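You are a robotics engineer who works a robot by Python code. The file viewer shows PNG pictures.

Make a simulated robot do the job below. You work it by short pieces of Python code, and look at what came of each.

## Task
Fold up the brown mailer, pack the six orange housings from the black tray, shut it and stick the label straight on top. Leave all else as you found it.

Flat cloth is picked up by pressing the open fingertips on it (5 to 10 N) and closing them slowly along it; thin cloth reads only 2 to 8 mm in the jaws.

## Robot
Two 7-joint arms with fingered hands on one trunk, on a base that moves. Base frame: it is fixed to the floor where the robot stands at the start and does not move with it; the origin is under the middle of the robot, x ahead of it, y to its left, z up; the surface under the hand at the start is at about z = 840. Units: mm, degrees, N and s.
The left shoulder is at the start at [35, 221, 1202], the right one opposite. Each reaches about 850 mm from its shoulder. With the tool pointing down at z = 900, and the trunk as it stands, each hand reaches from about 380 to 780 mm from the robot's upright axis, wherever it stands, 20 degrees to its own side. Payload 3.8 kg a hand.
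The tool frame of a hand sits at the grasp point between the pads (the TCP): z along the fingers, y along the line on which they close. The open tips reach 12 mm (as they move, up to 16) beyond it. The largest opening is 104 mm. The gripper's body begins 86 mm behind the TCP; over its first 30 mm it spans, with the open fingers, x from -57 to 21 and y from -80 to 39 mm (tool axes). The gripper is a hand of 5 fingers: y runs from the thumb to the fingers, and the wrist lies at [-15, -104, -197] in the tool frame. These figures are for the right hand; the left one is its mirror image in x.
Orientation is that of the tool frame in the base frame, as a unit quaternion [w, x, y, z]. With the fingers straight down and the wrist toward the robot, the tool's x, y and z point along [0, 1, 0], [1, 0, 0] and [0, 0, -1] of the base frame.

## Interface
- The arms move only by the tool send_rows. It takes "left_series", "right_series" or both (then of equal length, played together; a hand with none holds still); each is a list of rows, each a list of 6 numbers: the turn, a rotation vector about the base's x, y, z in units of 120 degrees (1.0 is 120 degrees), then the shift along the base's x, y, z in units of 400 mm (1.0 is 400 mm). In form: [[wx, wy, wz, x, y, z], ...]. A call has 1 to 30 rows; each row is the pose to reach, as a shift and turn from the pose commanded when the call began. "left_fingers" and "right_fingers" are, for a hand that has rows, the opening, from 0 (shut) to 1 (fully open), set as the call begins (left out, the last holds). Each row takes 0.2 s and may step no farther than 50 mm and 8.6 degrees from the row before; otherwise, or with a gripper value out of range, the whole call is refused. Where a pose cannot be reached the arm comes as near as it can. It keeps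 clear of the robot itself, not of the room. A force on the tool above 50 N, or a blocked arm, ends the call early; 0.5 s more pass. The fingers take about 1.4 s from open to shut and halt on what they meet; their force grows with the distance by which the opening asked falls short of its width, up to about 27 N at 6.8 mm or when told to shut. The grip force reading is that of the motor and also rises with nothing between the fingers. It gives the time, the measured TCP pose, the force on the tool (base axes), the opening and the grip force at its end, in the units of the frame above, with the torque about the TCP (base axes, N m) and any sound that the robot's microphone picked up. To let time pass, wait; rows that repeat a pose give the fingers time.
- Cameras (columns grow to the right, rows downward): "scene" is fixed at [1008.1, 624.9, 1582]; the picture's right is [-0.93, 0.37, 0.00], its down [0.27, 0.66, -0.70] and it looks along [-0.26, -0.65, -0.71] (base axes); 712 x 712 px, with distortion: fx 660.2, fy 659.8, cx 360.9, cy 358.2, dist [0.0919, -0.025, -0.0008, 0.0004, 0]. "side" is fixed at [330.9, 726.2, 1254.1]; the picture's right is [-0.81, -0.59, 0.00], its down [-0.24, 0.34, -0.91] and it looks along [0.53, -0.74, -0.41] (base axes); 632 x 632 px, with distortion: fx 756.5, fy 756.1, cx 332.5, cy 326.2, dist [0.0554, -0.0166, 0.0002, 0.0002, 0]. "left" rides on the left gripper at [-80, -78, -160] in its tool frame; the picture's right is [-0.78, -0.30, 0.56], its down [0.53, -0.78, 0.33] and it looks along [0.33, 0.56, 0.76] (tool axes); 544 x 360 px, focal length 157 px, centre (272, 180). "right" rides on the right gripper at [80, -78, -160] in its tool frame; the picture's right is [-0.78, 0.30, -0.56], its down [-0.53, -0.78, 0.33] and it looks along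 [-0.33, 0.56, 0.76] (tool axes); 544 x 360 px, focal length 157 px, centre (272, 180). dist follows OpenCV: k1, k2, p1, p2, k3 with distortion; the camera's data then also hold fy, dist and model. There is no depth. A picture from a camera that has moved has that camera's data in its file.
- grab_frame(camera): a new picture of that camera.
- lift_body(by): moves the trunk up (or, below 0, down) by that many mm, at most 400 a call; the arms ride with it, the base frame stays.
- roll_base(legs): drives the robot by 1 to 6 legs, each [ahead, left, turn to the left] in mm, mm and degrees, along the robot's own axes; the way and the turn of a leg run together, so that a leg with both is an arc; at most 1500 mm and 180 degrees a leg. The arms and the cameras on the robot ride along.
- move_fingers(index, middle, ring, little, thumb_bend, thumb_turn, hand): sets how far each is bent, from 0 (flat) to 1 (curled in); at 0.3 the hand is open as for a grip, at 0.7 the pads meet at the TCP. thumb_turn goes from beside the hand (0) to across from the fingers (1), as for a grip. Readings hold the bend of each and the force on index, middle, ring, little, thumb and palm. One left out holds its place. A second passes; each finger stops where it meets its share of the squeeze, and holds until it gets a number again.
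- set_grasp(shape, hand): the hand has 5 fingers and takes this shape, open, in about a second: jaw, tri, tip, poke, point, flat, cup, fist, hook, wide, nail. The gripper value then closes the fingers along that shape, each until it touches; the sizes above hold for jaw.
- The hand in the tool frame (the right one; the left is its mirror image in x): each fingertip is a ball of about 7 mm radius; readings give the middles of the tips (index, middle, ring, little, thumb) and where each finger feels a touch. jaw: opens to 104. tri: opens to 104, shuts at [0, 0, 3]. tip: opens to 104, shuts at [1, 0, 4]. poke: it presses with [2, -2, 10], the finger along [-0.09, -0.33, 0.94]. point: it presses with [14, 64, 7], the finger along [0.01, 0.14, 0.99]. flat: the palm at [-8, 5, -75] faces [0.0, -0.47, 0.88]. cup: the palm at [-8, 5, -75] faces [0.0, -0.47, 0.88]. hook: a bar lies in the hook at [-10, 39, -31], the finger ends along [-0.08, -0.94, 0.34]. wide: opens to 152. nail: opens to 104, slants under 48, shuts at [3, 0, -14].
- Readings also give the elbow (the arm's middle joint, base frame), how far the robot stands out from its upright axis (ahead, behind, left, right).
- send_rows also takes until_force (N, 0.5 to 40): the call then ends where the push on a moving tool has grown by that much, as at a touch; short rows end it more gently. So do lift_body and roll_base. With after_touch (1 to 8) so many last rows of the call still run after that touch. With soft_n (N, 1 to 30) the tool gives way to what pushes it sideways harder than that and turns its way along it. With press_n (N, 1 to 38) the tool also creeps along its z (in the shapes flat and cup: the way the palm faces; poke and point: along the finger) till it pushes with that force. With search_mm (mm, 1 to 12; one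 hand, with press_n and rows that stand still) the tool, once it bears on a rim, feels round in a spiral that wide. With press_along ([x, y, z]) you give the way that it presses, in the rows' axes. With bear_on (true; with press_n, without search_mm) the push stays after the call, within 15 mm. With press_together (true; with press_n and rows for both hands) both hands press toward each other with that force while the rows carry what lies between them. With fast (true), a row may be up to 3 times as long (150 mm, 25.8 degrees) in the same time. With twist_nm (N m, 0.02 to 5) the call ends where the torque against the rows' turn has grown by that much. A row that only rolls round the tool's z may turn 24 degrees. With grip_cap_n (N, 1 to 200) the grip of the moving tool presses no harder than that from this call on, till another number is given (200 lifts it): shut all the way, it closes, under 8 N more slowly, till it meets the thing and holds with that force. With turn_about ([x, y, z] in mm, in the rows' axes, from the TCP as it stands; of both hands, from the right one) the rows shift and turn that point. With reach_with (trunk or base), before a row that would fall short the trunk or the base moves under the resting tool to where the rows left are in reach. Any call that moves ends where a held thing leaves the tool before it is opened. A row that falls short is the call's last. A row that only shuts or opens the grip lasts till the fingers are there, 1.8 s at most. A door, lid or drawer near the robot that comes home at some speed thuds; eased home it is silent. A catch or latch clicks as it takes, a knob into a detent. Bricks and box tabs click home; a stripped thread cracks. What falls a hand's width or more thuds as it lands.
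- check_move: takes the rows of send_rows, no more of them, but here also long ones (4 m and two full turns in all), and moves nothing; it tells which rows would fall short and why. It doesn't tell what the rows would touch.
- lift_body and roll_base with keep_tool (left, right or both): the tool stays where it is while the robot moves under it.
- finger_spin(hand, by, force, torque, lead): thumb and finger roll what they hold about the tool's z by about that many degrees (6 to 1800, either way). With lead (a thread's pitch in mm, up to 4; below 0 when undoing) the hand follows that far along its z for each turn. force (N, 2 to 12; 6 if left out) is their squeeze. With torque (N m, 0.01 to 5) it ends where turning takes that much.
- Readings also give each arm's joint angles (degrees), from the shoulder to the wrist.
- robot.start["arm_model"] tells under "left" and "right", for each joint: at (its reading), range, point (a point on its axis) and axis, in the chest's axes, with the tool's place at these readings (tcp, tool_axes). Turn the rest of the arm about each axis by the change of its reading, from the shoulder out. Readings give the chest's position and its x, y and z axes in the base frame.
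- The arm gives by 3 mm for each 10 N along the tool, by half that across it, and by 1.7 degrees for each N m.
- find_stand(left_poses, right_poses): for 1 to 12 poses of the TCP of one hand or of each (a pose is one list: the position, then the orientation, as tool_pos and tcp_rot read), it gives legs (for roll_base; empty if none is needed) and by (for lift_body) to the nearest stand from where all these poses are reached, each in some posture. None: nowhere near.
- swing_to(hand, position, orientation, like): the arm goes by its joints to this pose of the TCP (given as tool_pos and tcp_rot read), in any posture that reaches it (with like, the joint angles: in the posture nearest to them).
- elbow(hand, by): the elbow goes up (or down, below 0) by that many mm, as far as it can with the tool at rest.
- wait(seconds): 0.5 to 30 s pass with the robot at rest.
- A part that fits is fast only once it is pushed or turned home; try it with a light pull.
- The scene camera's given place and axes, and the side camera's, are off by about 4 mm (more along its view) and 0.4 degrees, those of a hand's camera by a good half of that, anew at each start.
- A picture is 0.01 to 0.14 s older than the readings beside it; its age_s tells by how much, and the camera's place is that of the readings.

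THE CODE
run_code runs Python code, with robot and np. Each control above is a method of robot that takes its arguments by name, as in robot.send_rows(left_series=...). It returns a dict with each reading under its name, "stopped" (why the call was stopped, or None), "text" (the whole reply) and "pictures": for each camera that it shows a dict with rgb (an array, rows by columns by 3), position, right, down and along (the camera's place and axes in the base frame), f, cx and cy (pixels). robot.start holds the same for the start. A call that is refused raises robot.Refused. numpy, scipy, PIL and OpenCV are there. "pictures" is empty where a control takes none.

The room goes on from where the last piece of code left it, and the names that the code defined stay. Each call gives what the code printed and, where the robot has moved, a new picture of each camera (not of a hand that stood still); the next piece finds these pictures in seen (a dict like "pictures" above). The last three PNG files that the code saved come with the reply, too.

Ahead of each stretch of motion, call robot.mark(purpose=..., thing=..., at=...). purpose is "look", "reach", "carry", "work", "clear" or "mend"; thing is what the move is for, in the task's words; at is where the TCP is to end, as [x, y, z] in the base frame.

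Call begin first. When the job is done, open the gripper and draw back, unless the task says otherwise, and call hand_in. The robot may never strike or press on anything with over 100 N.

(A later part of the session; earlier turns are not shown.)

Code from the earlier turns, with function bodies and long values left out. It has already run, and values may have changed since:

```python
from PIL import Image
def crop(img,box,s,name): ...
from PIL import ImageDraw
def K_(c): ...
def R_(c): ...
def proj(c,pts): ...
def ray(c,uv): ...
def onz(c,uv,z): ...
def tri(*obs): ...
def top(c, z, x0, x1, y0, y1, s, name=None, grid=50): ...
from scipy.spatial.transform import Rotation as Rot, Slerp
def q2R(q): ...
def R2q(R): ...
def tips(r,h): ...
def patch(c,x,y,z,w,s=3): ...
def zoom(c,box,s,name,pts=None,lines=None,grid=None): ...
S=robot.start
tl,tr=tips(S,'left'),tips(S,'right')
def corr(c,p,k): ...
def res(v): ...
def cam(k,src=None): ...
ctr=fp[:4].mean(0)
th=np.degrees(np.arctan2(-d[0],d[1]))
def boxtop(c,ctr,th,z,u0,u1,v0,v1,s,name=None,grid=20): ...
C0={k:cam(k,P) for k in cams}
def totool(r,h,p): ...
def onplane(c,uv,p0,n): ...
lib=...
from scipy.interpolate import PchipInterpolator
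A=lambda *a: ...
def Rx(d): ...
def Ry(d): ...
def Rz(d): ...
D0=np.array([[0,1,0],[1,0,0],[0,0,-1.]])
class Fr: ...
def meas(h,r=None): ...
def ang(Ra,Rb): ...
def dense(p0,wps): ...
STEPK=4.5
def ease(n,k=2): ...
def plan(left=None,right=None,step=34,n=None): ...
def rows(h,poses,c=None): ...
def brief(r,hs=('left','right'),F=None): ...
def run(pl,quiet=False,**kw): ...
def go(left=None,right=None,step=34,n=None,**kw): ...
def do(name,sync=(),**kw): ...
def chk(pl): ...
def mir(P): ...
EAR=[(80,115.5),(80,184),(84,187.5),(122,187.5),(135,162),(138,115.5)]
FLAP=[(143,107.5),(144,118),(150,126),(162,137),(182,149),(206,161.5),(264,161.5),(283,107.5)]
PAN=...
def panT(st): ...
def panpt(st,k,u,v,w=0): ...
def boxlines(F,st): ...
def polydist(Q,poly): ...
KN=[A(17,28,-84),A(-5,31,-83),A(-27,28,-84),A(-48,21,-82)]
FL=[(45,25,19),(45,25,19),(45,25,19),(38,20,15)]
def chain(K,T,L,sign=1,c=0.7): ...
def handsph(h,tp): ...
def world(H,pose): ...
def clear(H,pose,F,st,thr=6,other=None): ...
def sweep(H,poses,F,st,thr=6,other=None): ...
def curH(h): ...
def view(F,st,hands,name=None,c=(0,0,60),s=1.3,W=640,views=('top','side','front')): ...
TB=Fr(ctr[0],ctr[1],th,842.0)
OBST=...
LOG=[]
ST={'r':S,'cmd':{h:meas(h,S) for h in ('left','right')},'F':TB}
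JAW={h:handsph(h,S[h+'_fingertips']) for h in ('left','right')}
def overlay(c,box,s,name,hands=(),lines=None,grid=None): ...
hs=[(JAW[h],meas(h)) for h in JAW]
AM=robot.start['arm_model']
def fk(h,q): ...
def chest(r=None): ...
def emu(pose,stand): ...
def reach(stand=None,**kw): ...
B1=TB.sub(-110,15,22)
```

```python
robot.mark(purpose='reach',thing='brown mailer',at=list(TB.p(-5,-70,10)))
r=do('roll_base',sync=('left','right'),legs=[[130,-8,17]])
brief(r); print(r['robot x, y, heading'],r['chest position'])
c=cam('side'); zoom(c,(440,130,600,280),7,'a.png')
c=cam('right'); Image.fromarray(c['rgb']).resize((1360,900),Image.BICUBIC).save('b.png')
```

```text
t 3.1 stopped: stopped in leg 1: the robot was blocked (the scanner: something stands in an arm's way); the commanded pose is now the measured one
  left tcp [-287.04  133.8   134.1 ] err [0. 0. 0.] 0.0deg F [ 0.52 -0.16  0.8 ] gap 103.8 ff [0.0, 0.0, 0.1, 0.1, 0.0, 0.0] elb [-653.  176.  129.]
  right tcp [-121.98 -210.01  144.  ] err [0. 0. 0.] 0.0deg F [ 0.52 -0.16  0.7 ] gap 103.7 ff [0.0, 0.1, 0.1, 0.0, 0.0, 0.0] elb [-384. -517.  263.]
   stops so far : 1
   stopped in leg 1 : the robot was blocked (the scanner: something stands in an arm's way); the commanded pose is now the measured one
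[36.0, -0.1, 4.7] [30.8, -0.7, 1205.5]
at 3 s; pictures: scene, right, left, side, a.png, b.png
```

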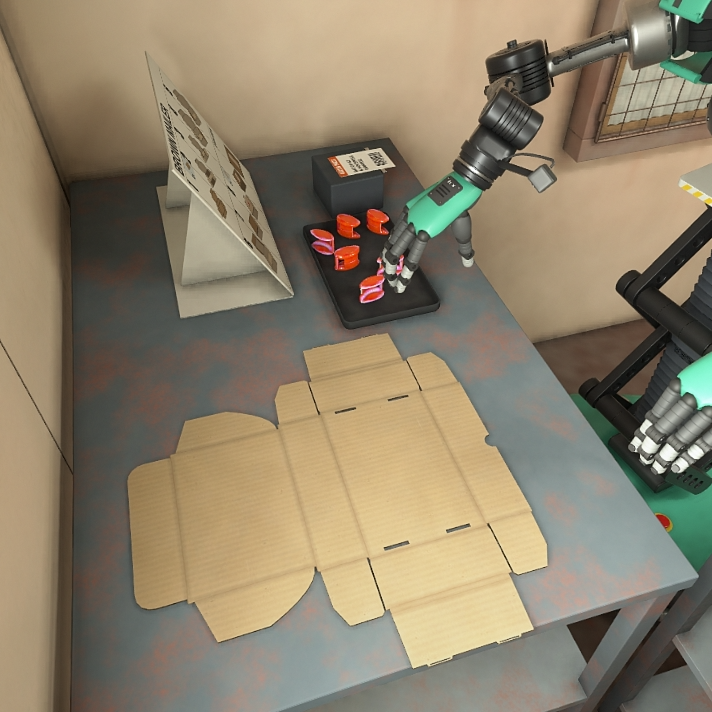

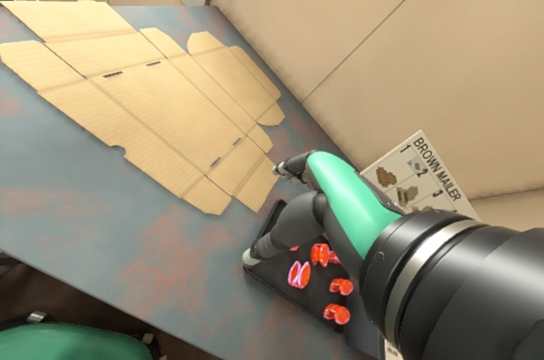

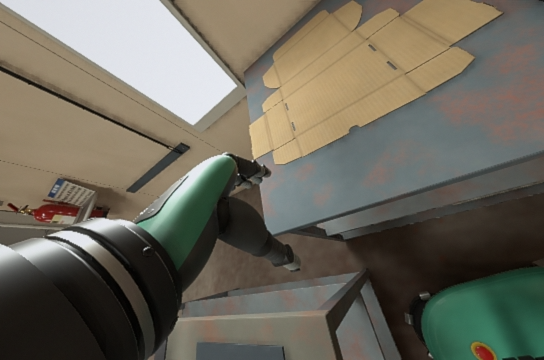

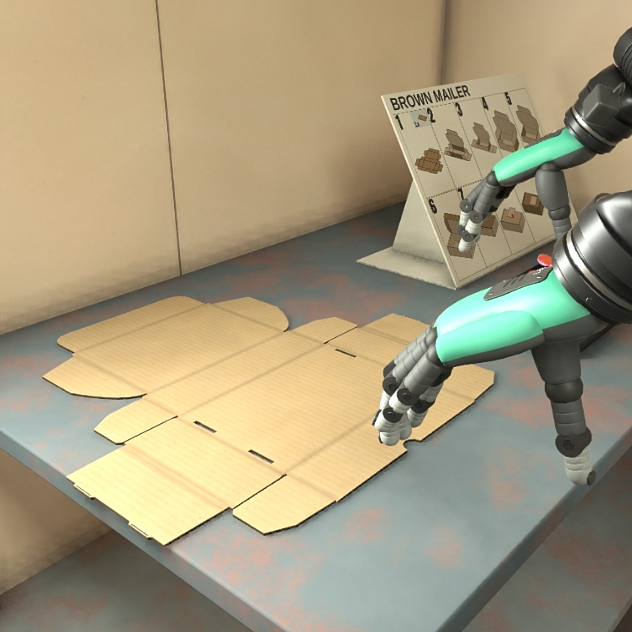

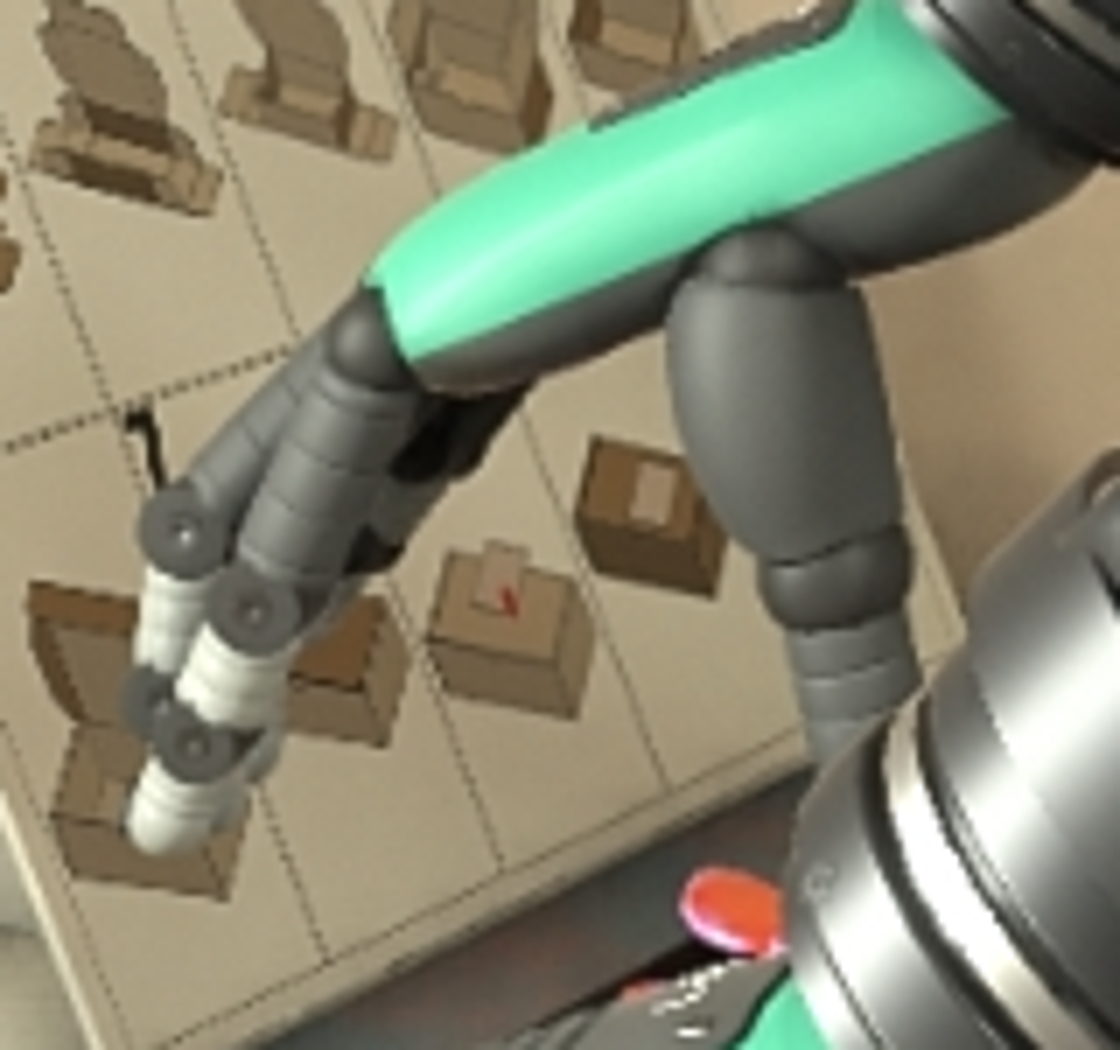

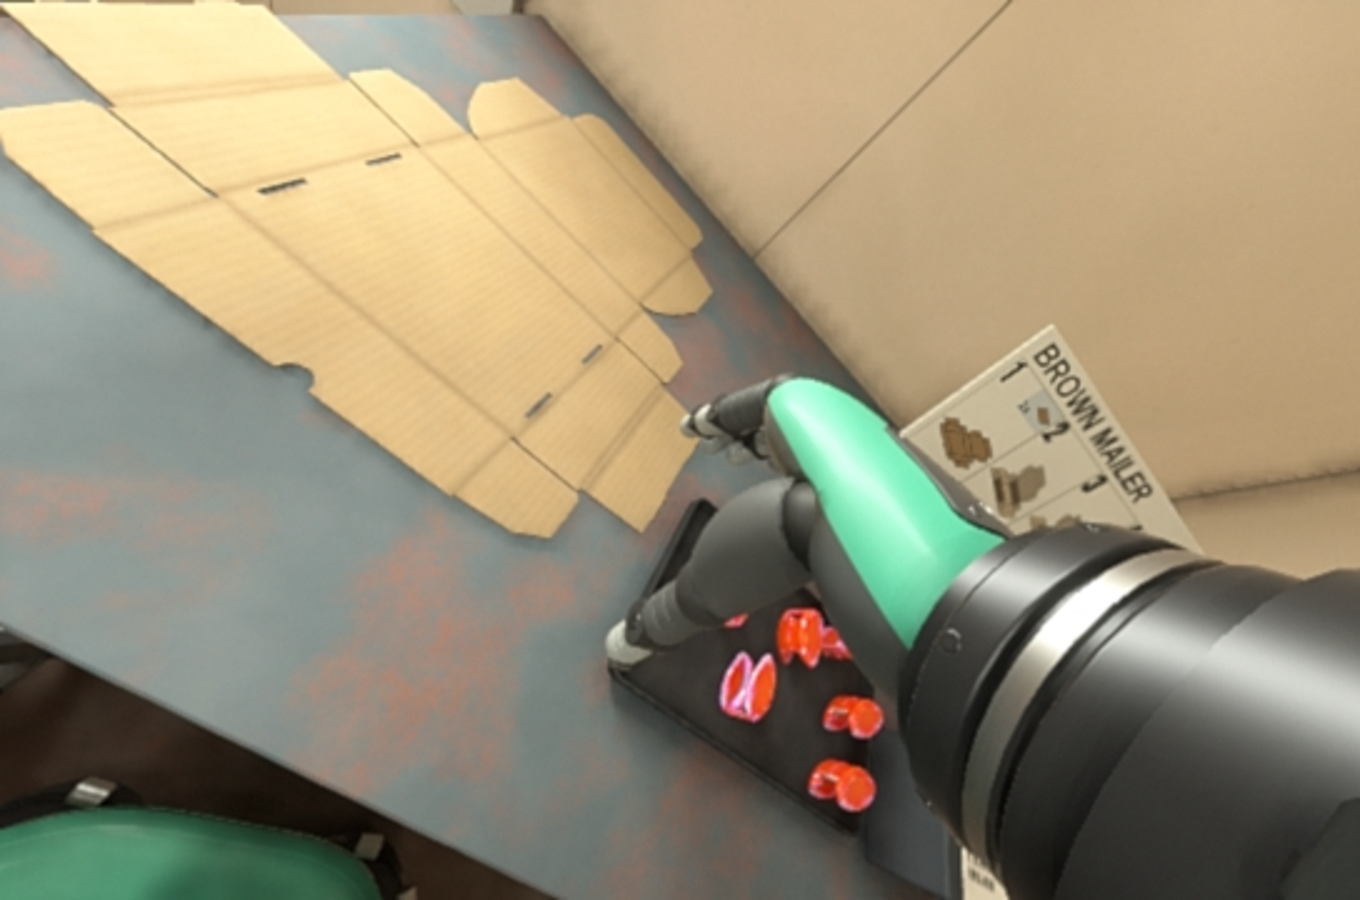

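```python
cl1=cam('left')
zoom(C0['left'],(130,280,400,360),5,'a.png',grid=10)
zoom(cl1,(130,280,400,360),5,'b.png',grid=10)
Image.fromarray(cl1['rgb']).resize((1360,900),Image.BICUBIC).save('c.png')
print(cl1['position'],C0['left']['position'],ST['r']['stands out'],ST['r']['left_elbow'])
```

```text
[ 423.66  233.58 1137.24] [ 405.44  200.59 1138.33] [666.0, 355.0, 453.0, 424.0] [133.9, 390.2, 971.0]
at 3 s; pictures: a.png, b.png, c.png
```

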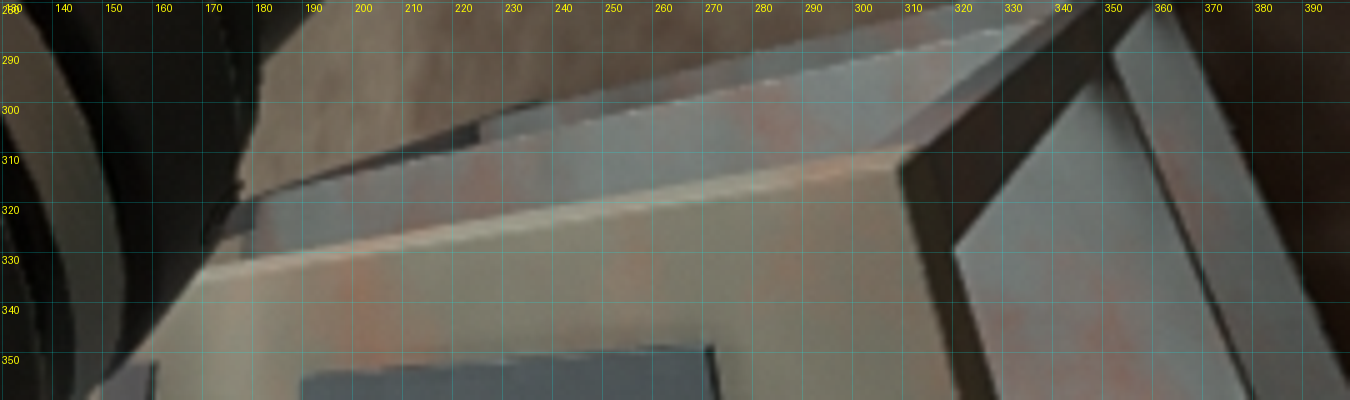

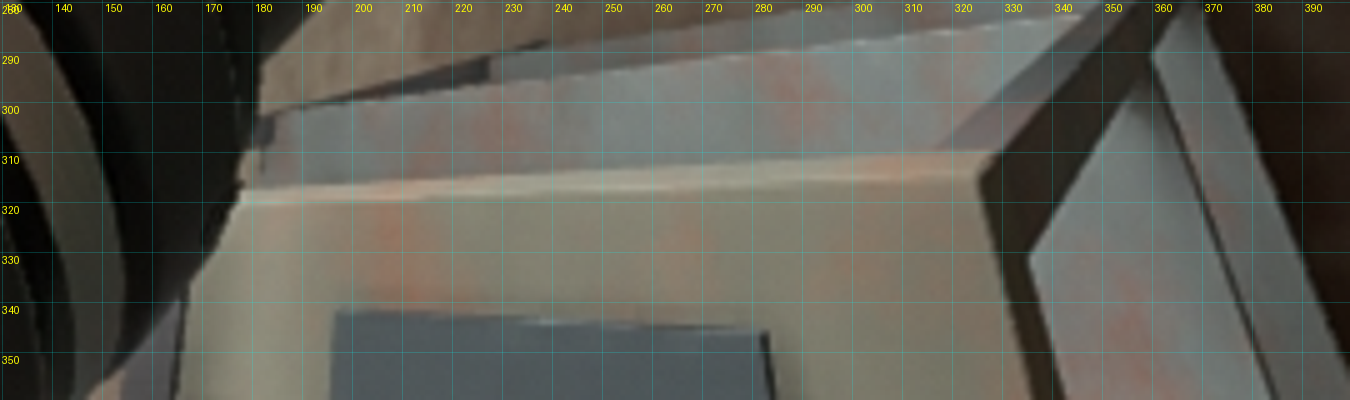

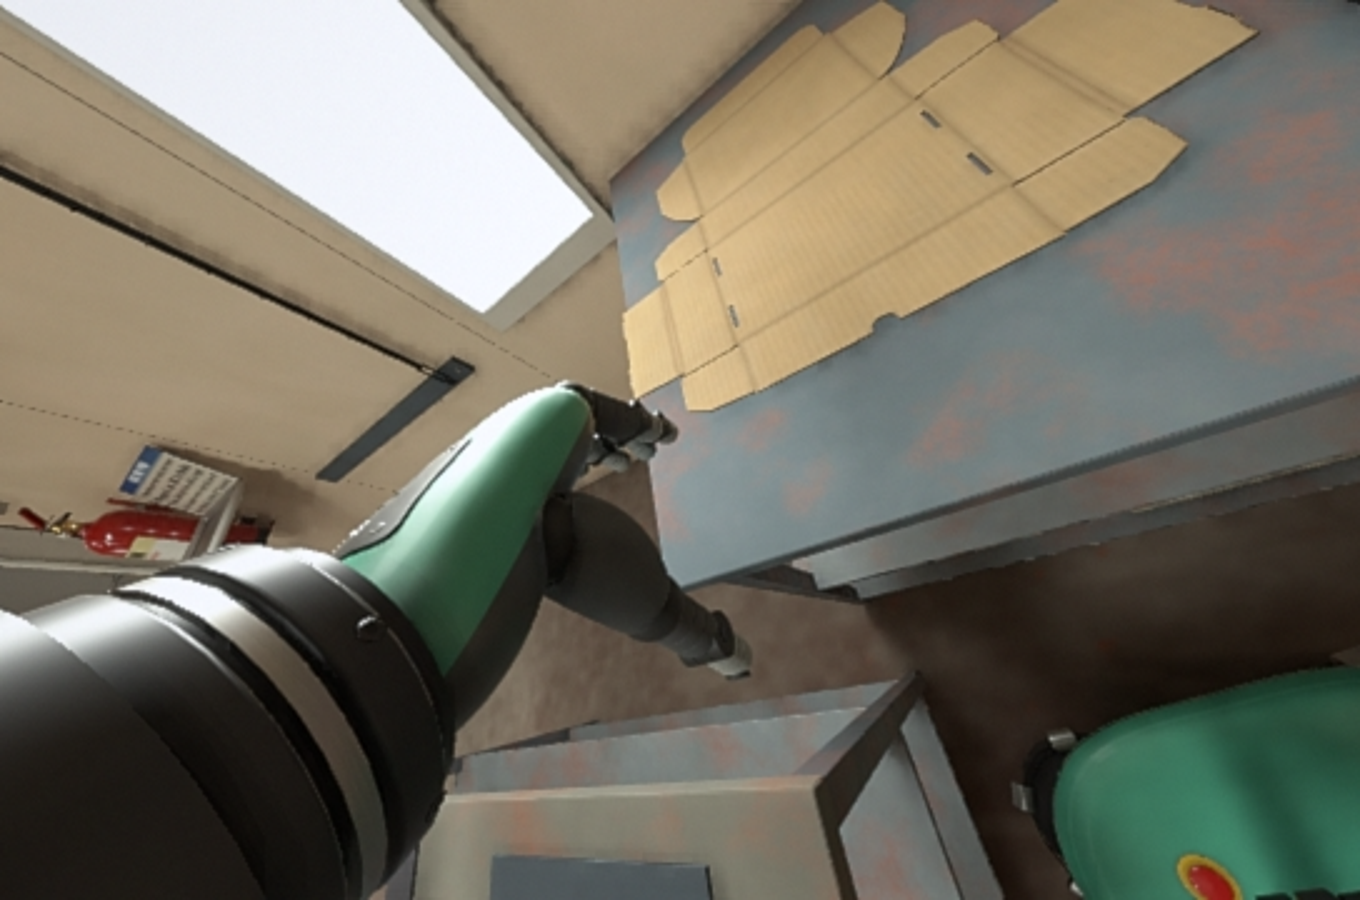

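```python
a,b=C0['left'],cl1
for n,u0,u1 in [('corner',(308.7,312.6),(324.8,314.8)),('plateR',(270,348.3),(281,345.6)),('plateL',(189,354.5),(195.7,341.4)),('plate2',(160,352),(167,336)),('estop',(483,353),(483.5,352))]:
    p,e=tri((a,u0),(b,u1)); print(n,p,TB.inv(p),e)
top(cl1,840,100,560,200,800,2,'a.png')
crop(cam('scene')['rgb'],(600,540,712,712),6,'b.png')
```

```text
corner [357.24 366.4  813.13] [-428.27  171.33  -28.87] [0.6507237710697614, 0.6568269508399953]
plateR [325.93 463.56 816.58] [-467.66  265.51  -25.42] [0.36858290972431546, 0.3563388854227148]
plateL [348.21 703.16 820.6 ] [-465.65  506.13  -21.4 ] [0.5169320008344354, 0.4807959407716459]
plate2 [371.91 785.42 845.31] [-448.96  590.1     3.31] [0.5693142346793492, 0.5259814327707109]
estop [101.23 145.41 294.38] [-664.74  -70.45 -547.62] [8.392952996160668, 8.609445689136635]
at 3 s; pictures: a.png, b.png
```

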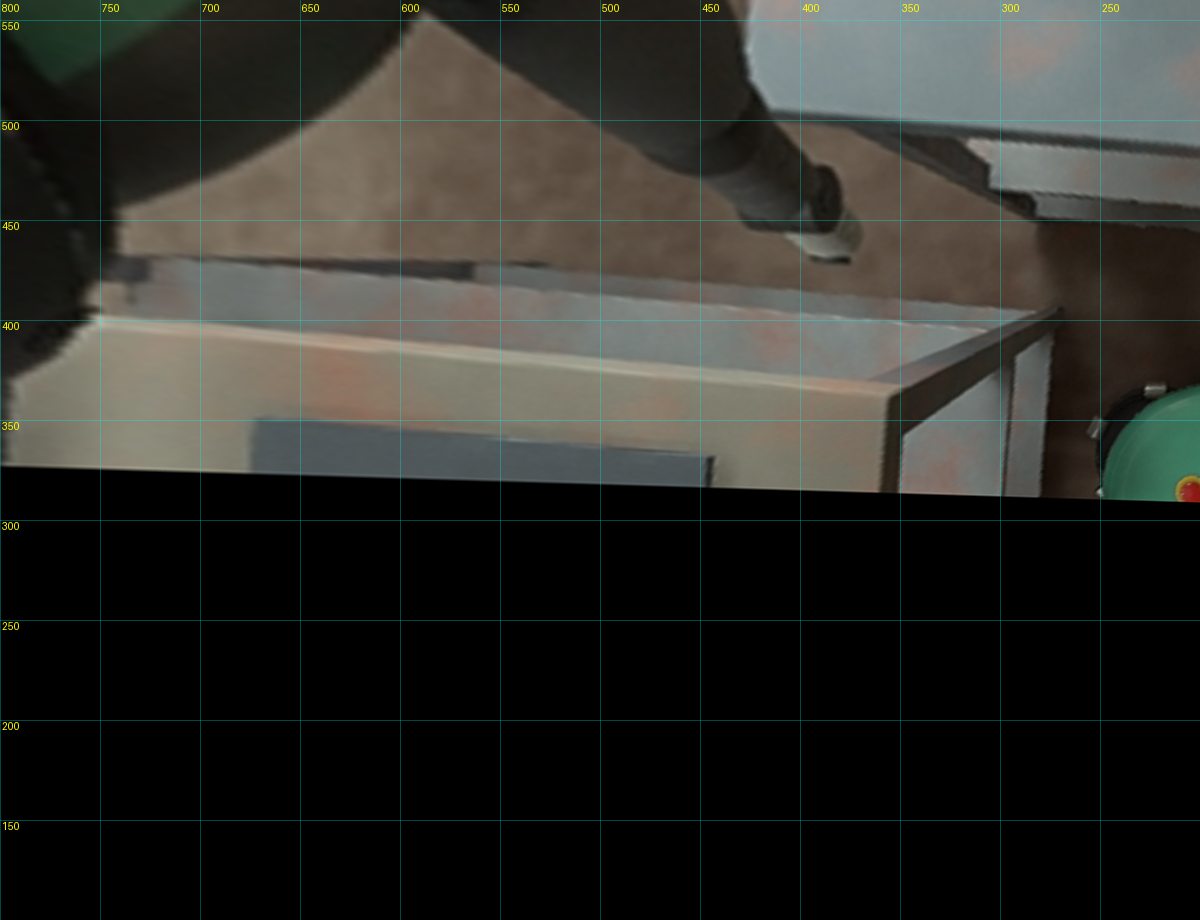

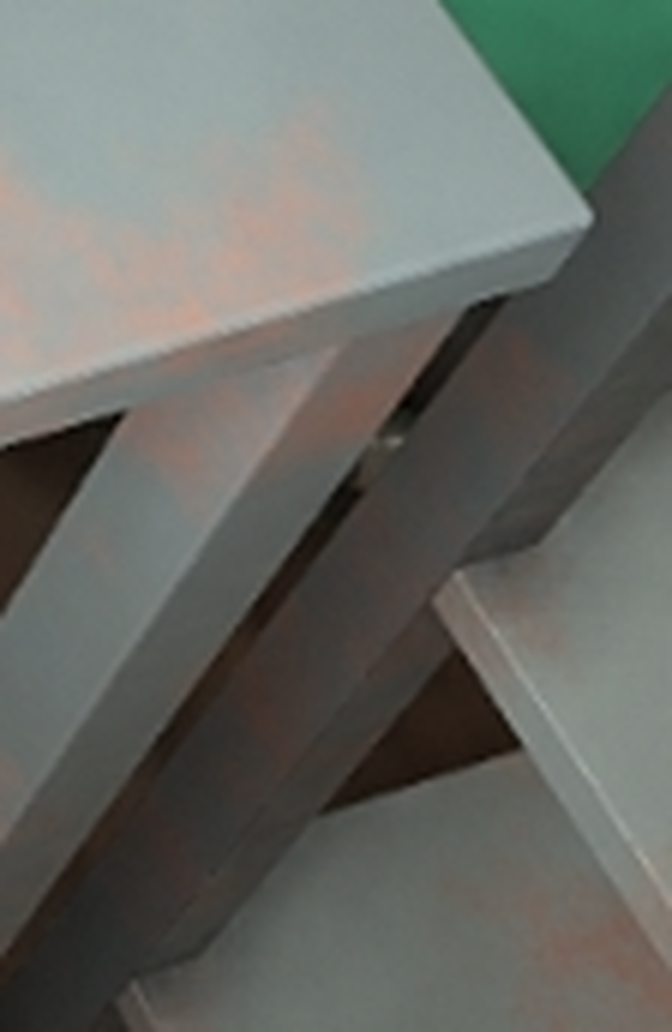

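```python
def handcam(h,pose):
    sg=1 if h=='right' else -1
    c0=S['pictures'][h]; p0,R0=meas(h,S); p,R=pose; M=R@R0.T
    c=dict(c0); c['position']=p+M@(A(c0['position'])-p0)
    for k in ('right','down','along'): c[k]=M@A(c0[k])
    return c
poi=A([[134,480,980],[134,480,850],[250,500,850],[250,500,1050],[50,500,1000],[134,390,971]])
for yaw,pit in ((60,0),(75,0),(90,0),(75,20),(90,20)):
    c=handcam('right',TB.pose((-130,-140,110),yaw,pit)); print(yaw,pit,proj(c,poi).round().tolist())
for yaw,pit in ((0,0),(25,0),(45,0),(20,-20),(0,-25),(10,40)):
    c=handcam('left',TB.pose((-250,110,134),yaw+10,pit)); print('L',yaw,pit,proj(c,poi).round().tolist())
```

```text
60 0 [[-10000.0, -10000.0], [-632.0, -397.0], [-154.0, -163.0], [-2878.0, -3771.0], [-10000.0, -10000.0], [-10000.0, -10000.0]]
75 0 [[-314.0, -568.0], [-86.0, -172.0], [58.0, -80.0], [-68.0, -502.0], [-994.0, -1353.0], [-560.0, -688.0]]
90 0 [[70.0, -232.0], [97.0, -82.0], [164.0, -27.0], [169.0, -219.0], [-15.0, -369.0], [2.0, -258.0]]
75 20 [[-139.0, -253.0], [-75.0, -79.0], [54.0, -5.0], [39.0, -181.0], [-366.0, -483.0], [-303.0, -343.0]]
90 20 [[92.0, -75.0], [91.0, 1.0], [148.0, 41.0], [167.0, -55.0], [45.0, -136.0], [43.0, -98.0]]
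L 0 0 [[89.0, 1475.0], [281.0, 683.0], [249.0, 467.0], [-55.0, 946.0], [-3928.0, 30656.0], [354.0, 2579.0]]
L 25 0 [[82.0, 562.0], [193.0, 448.0], [204.0, 355.0], [38.0, 452.0], [-2.0, 724.0], [113.0, 689.0]]
L 45 0 [[98.0, 380.0], [176.0, 345.0], [195.0, 291.0], [74.0, 317.0], [55.0, 428.0], [109.0, 445.0]]
L 20 -20 [[180.0, 489.0], [236.0, 387.0], [226.0, 328.0], [109.0, 465.0], [158.0, 579.0], [233.0, 526.0]]
L 0 -25 [[285.0, 563.0], [304.0, 415.0], [271.0, 354.0], [193.0, 569.0], [298.0, 695.0], [357.0, 576.0]]
L 10 40 [[-10000.0, -10000.0], [-2211.0, 5641.0], [51.0, 670.0], [-368.0, 647.0], [-10000.0, -10000.0], [-10000.0, -10000.0]]
at 3 s; pictures: none, as the robot has not moved
```

```python
tgt=TB.pose((-230,110,150),55,-12)
print(proj(handcam('left',tgt),poi).round().tolist())
pl=plan(left=[tgt],step=30); chk(pl)
robot.mark(purpose='look',thing='what stopped the drive beside the left arm',at=list(tgt[0]))
r=run(pl); print(r['left_joint angles'],r['stands out'])
cl2=cam('left'); Image.fromarray(cl2['rgb']).resize((1360,900),Image.BICUBIC).save('a.png')
```

```text
[[123.0, 373.0], [187.0, 329.0], [197.0, 283.0], [86.0, 333.0], [91.0, 414.0], [148.0, 417.0]]
check: every row is in reach
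left fingertips at the last pose, as now bent (base frame): [[589.0, 328.0, 977.0], [577.0, 340.0, 976.0], [565.0, 352.0, 980.0], [554.0, 362.0, 999.0], [511.0, 244.0, 1003.0]]
t 4.9 stopped: stopped in row 7 (left hand): the arm was blocked (forearm on something outside); the commanded pose is now the measured one
  left tcp [-256.85  120.9   141.5 ] err [0. 0. 0.] 0.0deg F [-0.69  1.05  0.2 ] gap 103.8 ff [0.1, 0.1, 0.0, 0.0, 0.0, 0.0] elb [-581.  147.  145.]
   left joints allow a turn about the tool's z of : [210.0, -10.0]
   the left forearm leant on something, up to 14 N : 
   stops so far : 2
   stopped in row 7 (left hand) : the arm was blocked (forearm on something outside); the commanded pose is now the measured one
   > the left forearm leant on something, up to 14 N
[34.8, 25.5, -11.4, 112.1, 14.8, -110.6, 38.7] [665.0, 355.0, 412.0, 424.0]
at 5 s; pictures: scene, left, side, a.png
```

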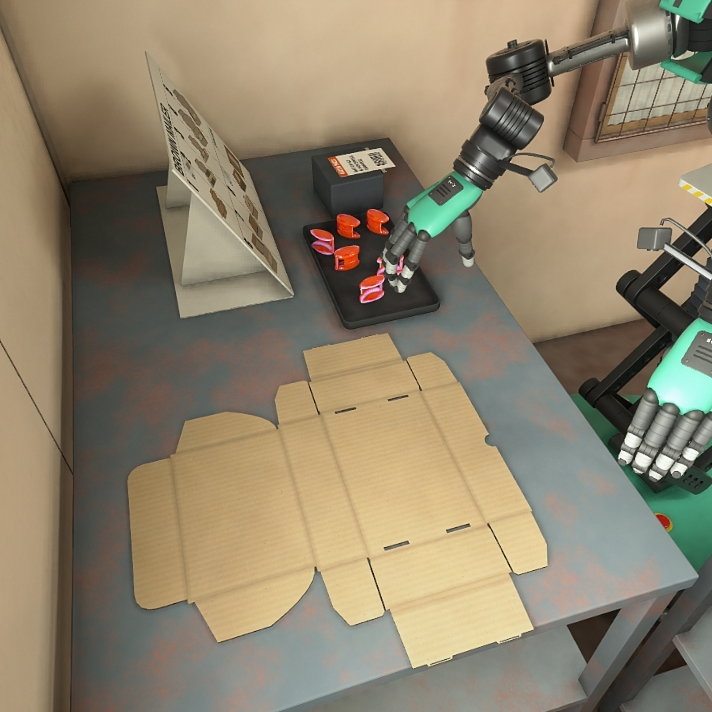

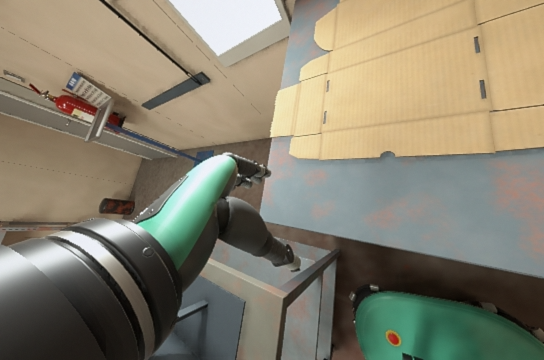

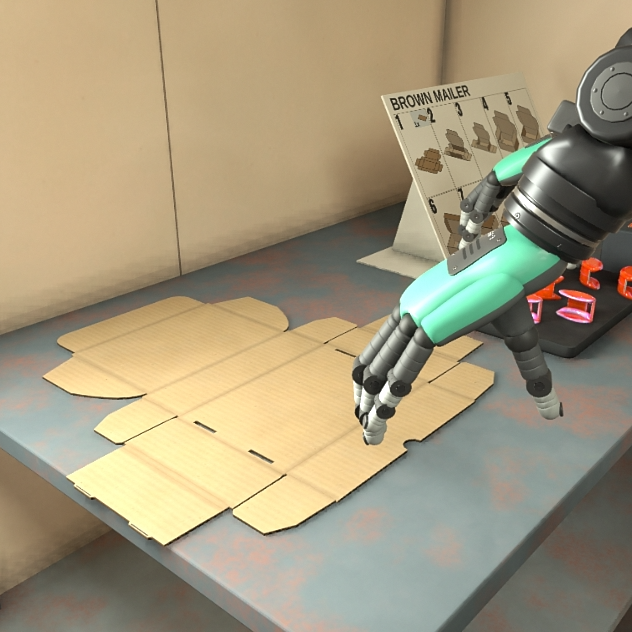

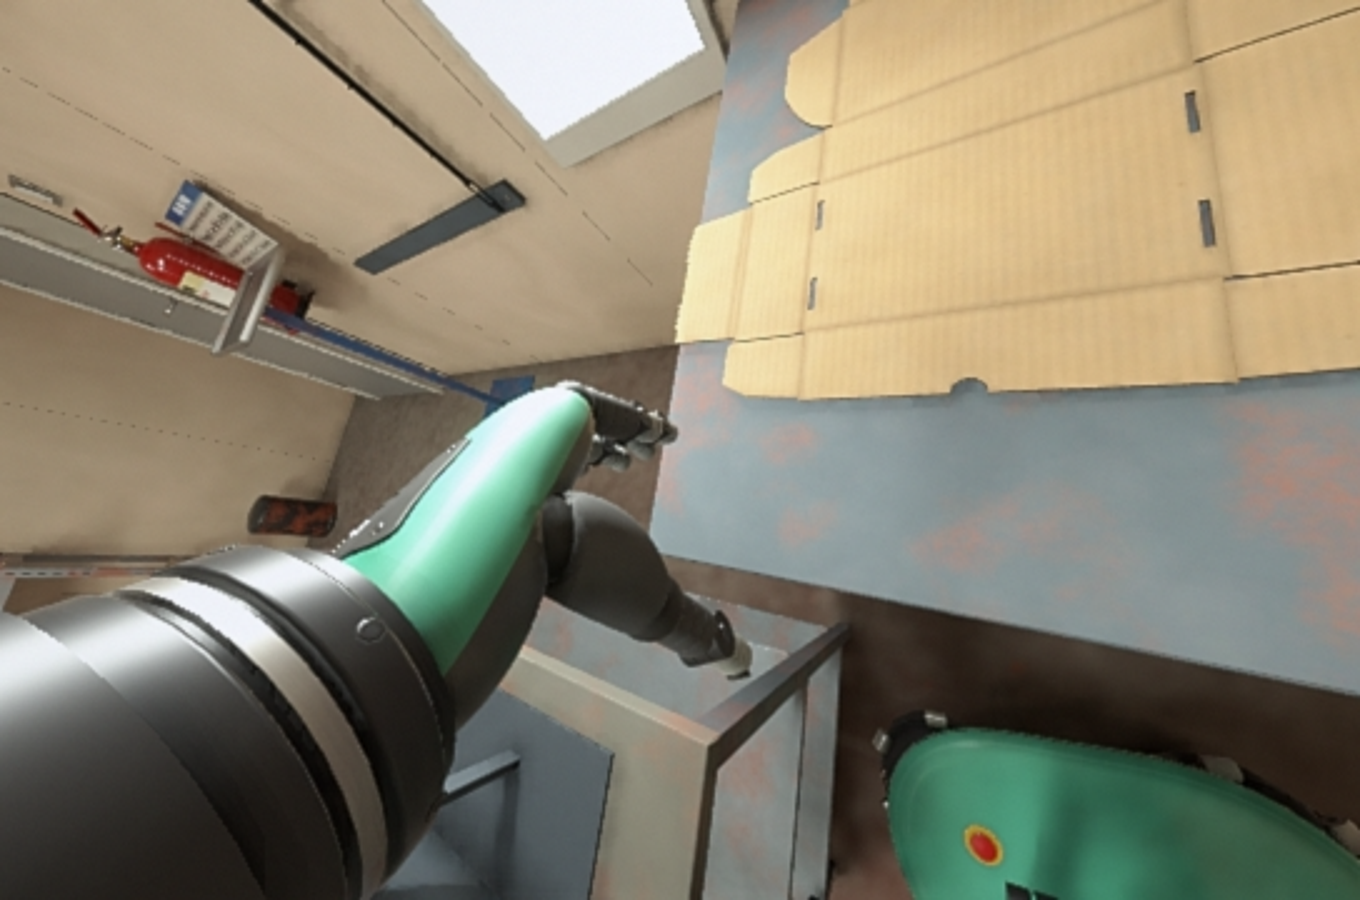

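```python
zoom(cl2,(100,250,320,360),6,'a.png',grid=10)
top(cl2,825,50,560,200,800,2,'b.png')
for n,u1,u2 in [('corner',(324.8,314.8),(283.5,297.5)),('plateR',(281,345.6),(244,301.5))]:
    p,e=tri((cl1,u1),(cl2,u2)); print(n,p,TB.inv(p),e)
for r_ in (S,LOG[0],LOG[1]):
    cp,cR=chest(r_); pts=fk('left',r_['left_joint angles'])[2]
    print([TB.inv(cR@p+cp).round().tolist() for p in pts])
print(LOG[1]['text'])
```

```text
corner [357.18 365.68 816.49] [-428.27  170.61  -25.51] [0.04526960910929708, 0.022100791573242257]
plateR [330.51 452.64 832.93] [-462.17  255.01   -9.07] [0.21760350715660007, 0.15197625210956353]
[[-731.0, -68.0, 360.0], [-737.0, 0.0, 360.0], [-721.0, 50.0, 289.0], [-655.0, 166.0, 132.0], [-560.0, 156.0, 185.0], [-401.0, 103.0, 332.0], [-368.0, 106.0, 288.0]]
[[-709.0, -66.0, 360.0], [-720.0, 3.0, 360.0], [-708.0, 53.0, 290.0], [-652.0, 174.0, 132.0], [-557.0, 172.0, 185.0], [-393.0, 131.0, 332.0], [-361.0, 137.0, 288.0]]
[[-709.0, -67.0, 360.0], [-721.0, 1.0, 360.0], [-688.0, 45.0, 292.0], [-585.0, 146.0, 144.0], [-491.0, 137.0, 199.0], [-334.0, 89.0, 350.0], [-311.0, 104.0, 302.0]]
clock: 4.9
left_tool_pos: [523.8, 301.7, 983.5]
left_tcp_rot: [-0.024, 0.501, 0.864, -0.055]
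left_force: [-0.6, 1.1, 0.2]
left_wrist_torque: [0.01, 0.01, -0.01]
left_finger_gap: 103.8
left_finger_force: 0.2
left_shape: jaw
left_bend: [0.3, 0.3, 0.3, 0.3, 0.3, 0.97]
left_finger forces: [0.1, 0.1, 0.0, 0.0, 0.0, 0.0]
left_fingertips: [[-6.0, 58.7, 2.9], [11.1, 58.7, 4.0], [28.6, 60.1, -0.1], [43.3, 57.0, -19.1], [0.4, -58.7, 2.3]]
left_joint angles: [34.8, 25.5, -11.4, 112.1, 14.8, -110.6, 38.7]
left_elbow: [203.2, 355.0, 987.1]
right_tool_pos: [630.8, -37.6, 986.0]
right_tcp_rot: [0.0, 0.677, 0.736, 0.001]
right_force: [-0.3, 0.0, -0.9]
right_wrist_torque: [0.0, 0.0, 0.01]
right_finger_gap: 103.7
right_finger_force: 0.1
right_shape: jaw
right_bend: [0.3, 0.3, 0.3, 0.3, 0.3, 0.97]
right_finger forces: [0.0, 0.0, 0.1, 0.0, 0.1, 0.1]
right_fingertips: [[6.5, 57.5, 3.2], [-11.3, 59.1, 4.4], [-28.5, 58.9, 0.4], [-42.3, 57.0, -19.4], [0.3, -58.8, 2.3]]
right_joint angles: [70.3, 30.6, -61.6, 94.1, 39.4, -83.5, 52.8]
right_elbow: [343.6, -323.0, 1105.4]
left joints allow a turn about the tool's z of: [210.0, -10.0]
the left forearm leant on something, up to 14 N
trunk travel left (down, up): [-277.0, 179.0]
robot x, y, heading: [36.0, -0.1, 4.7]
stands out: [665.0, 355.0, 412.0, 424.0]
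chest position: [29.9, -2.0, 1205.5]
chest axes: [[0.993, 0.0812, -0.0855], [-0.0815, 0.9967, 0.0], [0.0852, 0.007, 0.9963]]
stops so far: 2
stopped in row 7 (left hand): the arm was blocked (forearm on something outside); the commanded pose is now the measured one
at 5 s; pictures: a.png, b.png
```

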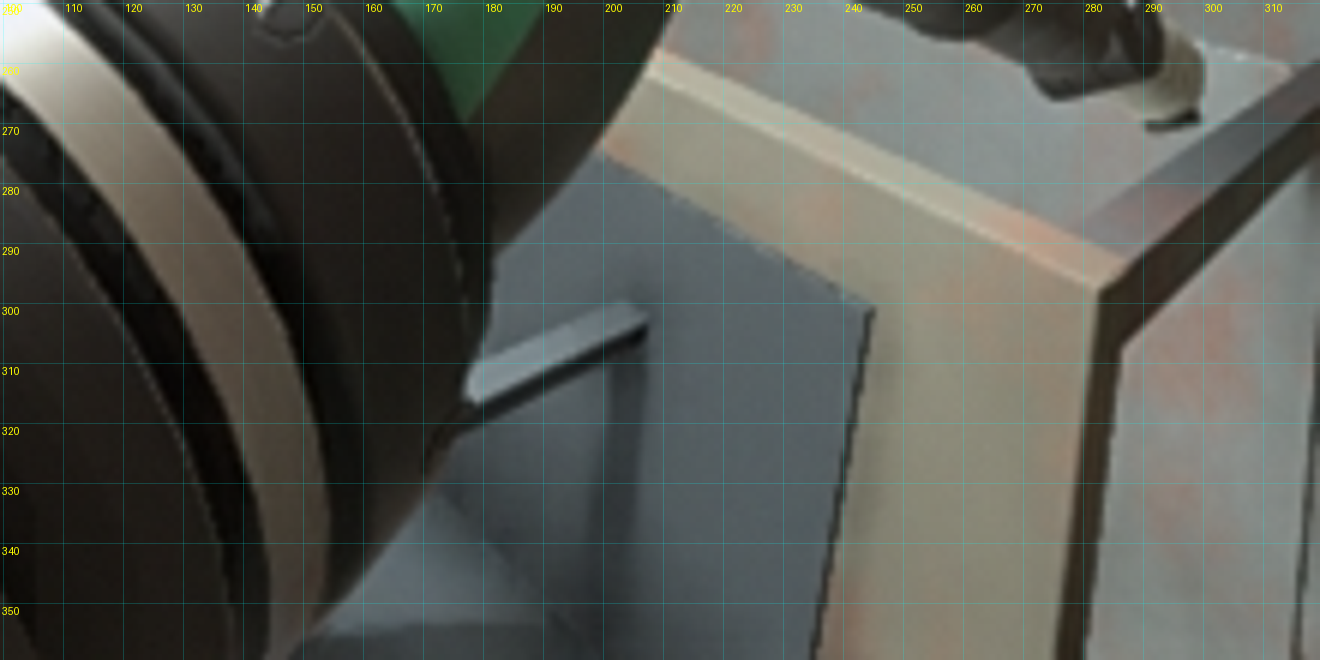

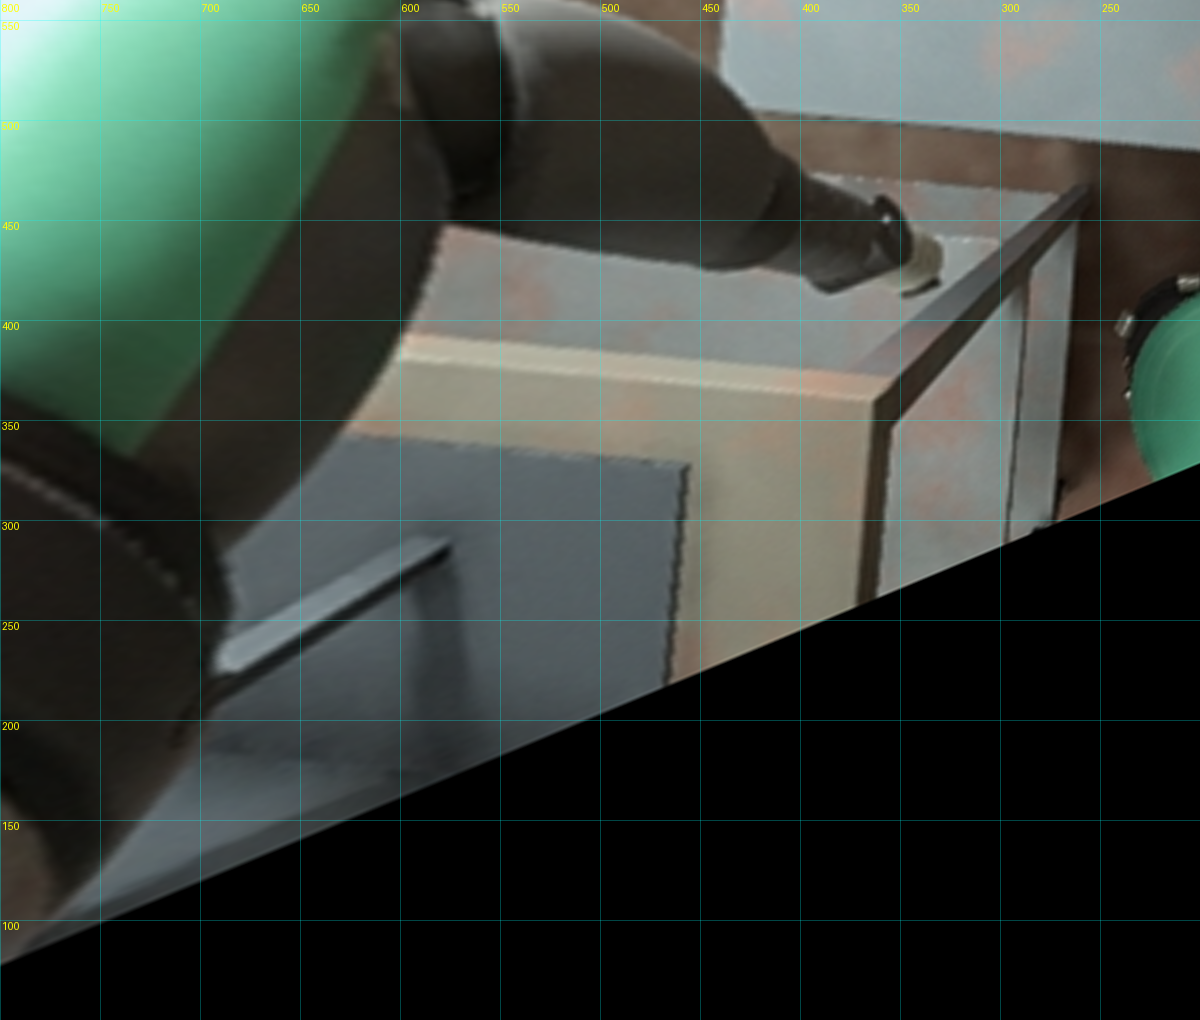

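```python
OBST['sidetable']=((-1200,170,-60),(-428,900,-15)); OBST['monitor']=((-610,205,60),(-525,600,400))
def armpts(h,r=None,q=None):
    r=r or ST['r']; cp,cR=chest(r); pts=fk(h,r[h+'_joint angles'] if q is None else q)[2]; Pw=[cR@p+cp for p in pts]
    out=[]
    for a,b,ra,rb in ((1,3,55,55),(3,4,65,50),(4,5,45,45),(5,5,62,62)):
        for t in np.linspace(0,1,6): out.append((Pw[a]+(Pw[b]-Pw[a])*t,ra+(rb-ra)*t))
    return np.array([o[0] for o in out]),np.array([o[1] for o in out])
def armclear(W,rad):
    U=TB.inv(W); return {n:round(float((np.linalg.norm(np.maximum(np.maximum(A(lo)-U,U-A(hi)),0),axis=1)-rad).min())) for n,(lo,hi) in OBST.items()}
x0,y0,h0=ST['r']['robot x, y, heading']
tp=TB.p(-588,-312,0); turn=TB.th+33-h0
dl=Rz(-(h0+turn/2))@A(tp[0]-x0,tp[1]-y0,0)/np.sinc(turn/360); print(tp,dl,turn)
for h in ('left','right'):
    W,rad=armpts(h); Wr=(W-A(x0,y0,0))@Rz(h0)
    for t in (0,.25,.5,.75,1):
        pos=A(x0,y0,0)+Rz(h0+turn*t/2)@dl*t*np.sinc(turn*t/360)
        print(h,t,armclear(Wr@Rz(h0+turn*t).T+pos,rad))
```

```text
[ 157.34 -101.75  842.  ] [  88.24 -132.75    0.  ] 23.465656240300813
left 0 {'table': 238, 'tray': 454, 'parts': 477, 'card': 550, 'disp': 679, 'sidetable': 96, 'monitor': -6}
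left 0.25 {'table': 244, 'tray': 463, 'parts': 486, 'card': 561, 'disp': 689, 'sidetable': 99, 'monitor': 10}
left 0.5 {'table': 251, 'tray': 471, 'parts': 495, 'card': 572, 'disp': 699, 'sidetable': 104, 'monitor': 27}
left 0.75 {'table': 256, 'tray': 480, 'parts': 504, 'card': 583, 'disp': 704, 'sidetable': 111, 'monitor': 40}
left 1 {'table': 261, 'tray': 488, 'parts': 513, 'card': 594, 'disp': 677, 'sidetable': 119, 'monitor': 49}
right 0 {'table': 217, 'tray': 245, 'parts': 226, 'card': 250, 'disp': 201, 'sidetable': 520, 'monitor': 477}
right 0.25 {'table': 202, 'tray': 220, 'parts': 201, 'card': 237, 'disp': 167, 'sidetable': 515, 'monitor': 475}
right 0.5 {'table': 198, 'tray': 196, 'parts': 173, 'card': 214, 'disp': 148, 'sidetable': 509, 'monitor': 472}
right 0.75 {'table': 198, 'tray': 182, 'parts': 154, 'card': 177, 'disp': 146, 'sidetable': 503, 'monitor': 468}
right 1 {'table': 198, 'tray': 180, 'parts': 148, 'card': 138, 'disp': 160, 'sidetable': 496, 'monitor': 462}
at 5 s; pictures: none, as the robot has not moved
```

```python
robot.mark(purpose='mend',thing='stand clear of the monitor, facing the brown mailer',at=list(TB.p(-5,-70,10)))
r=do('roll_base',sync=('left','right'),legs=[[88,-133,23.5]])
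brief(r); xy=r['robot x, y, heading']; print(xy,TB.inv([xy[0],xy[1],0]),r['chest position'])
for h in ('left','right'): print(armclear(*armpts(h)))
cl3=cam('left'); Image.fromarray(cl3['rgb']).resize((1360,900),Image.BICUBIC).save('a.png')
c=cam('side'); zoom(c,(440,130,600,280),7,'b.png')
```

```text
t 6.9 stopped: None
  left tcp [-302.79  184.75  142.3 ] err [0. 0. 0.] 0.0deg F [ 0.22 -0.18  0.4 ] gap 103.8 ff [0.1, 0.0, 0.0, 0.1, 0.1, 0.0] elb [-614.   79.  148.]
  right tcp [-46.01 -64.09 143.2 ] err [0. 0. 0.] 0.0deg F [ 0.95  0.58 -0.7 ] gap 103.7 ff [0.1, 0.0, 0.1, 0.1, 0.1, 0.0] elb [-163. -448.  264.]
   stops so far : 2
[159.7, -102.3, 28.1] [-585.6  -312.35 -842.  ] [154.8, -107.0, 1205.6]
{'table': 261, 'tray': 487, 'parts': 512, 'card': 593, 'disp': 676, 'sidetable': 120, 'monitor': 49}
{'table': 198, 'tray': 180, 'parts': 148, 'card': 136, 'disp': 160, 'sidetable': 496, 'monitor': 463}
at 7 s; pictures: scene, right, left, side, a.png, b.png
```

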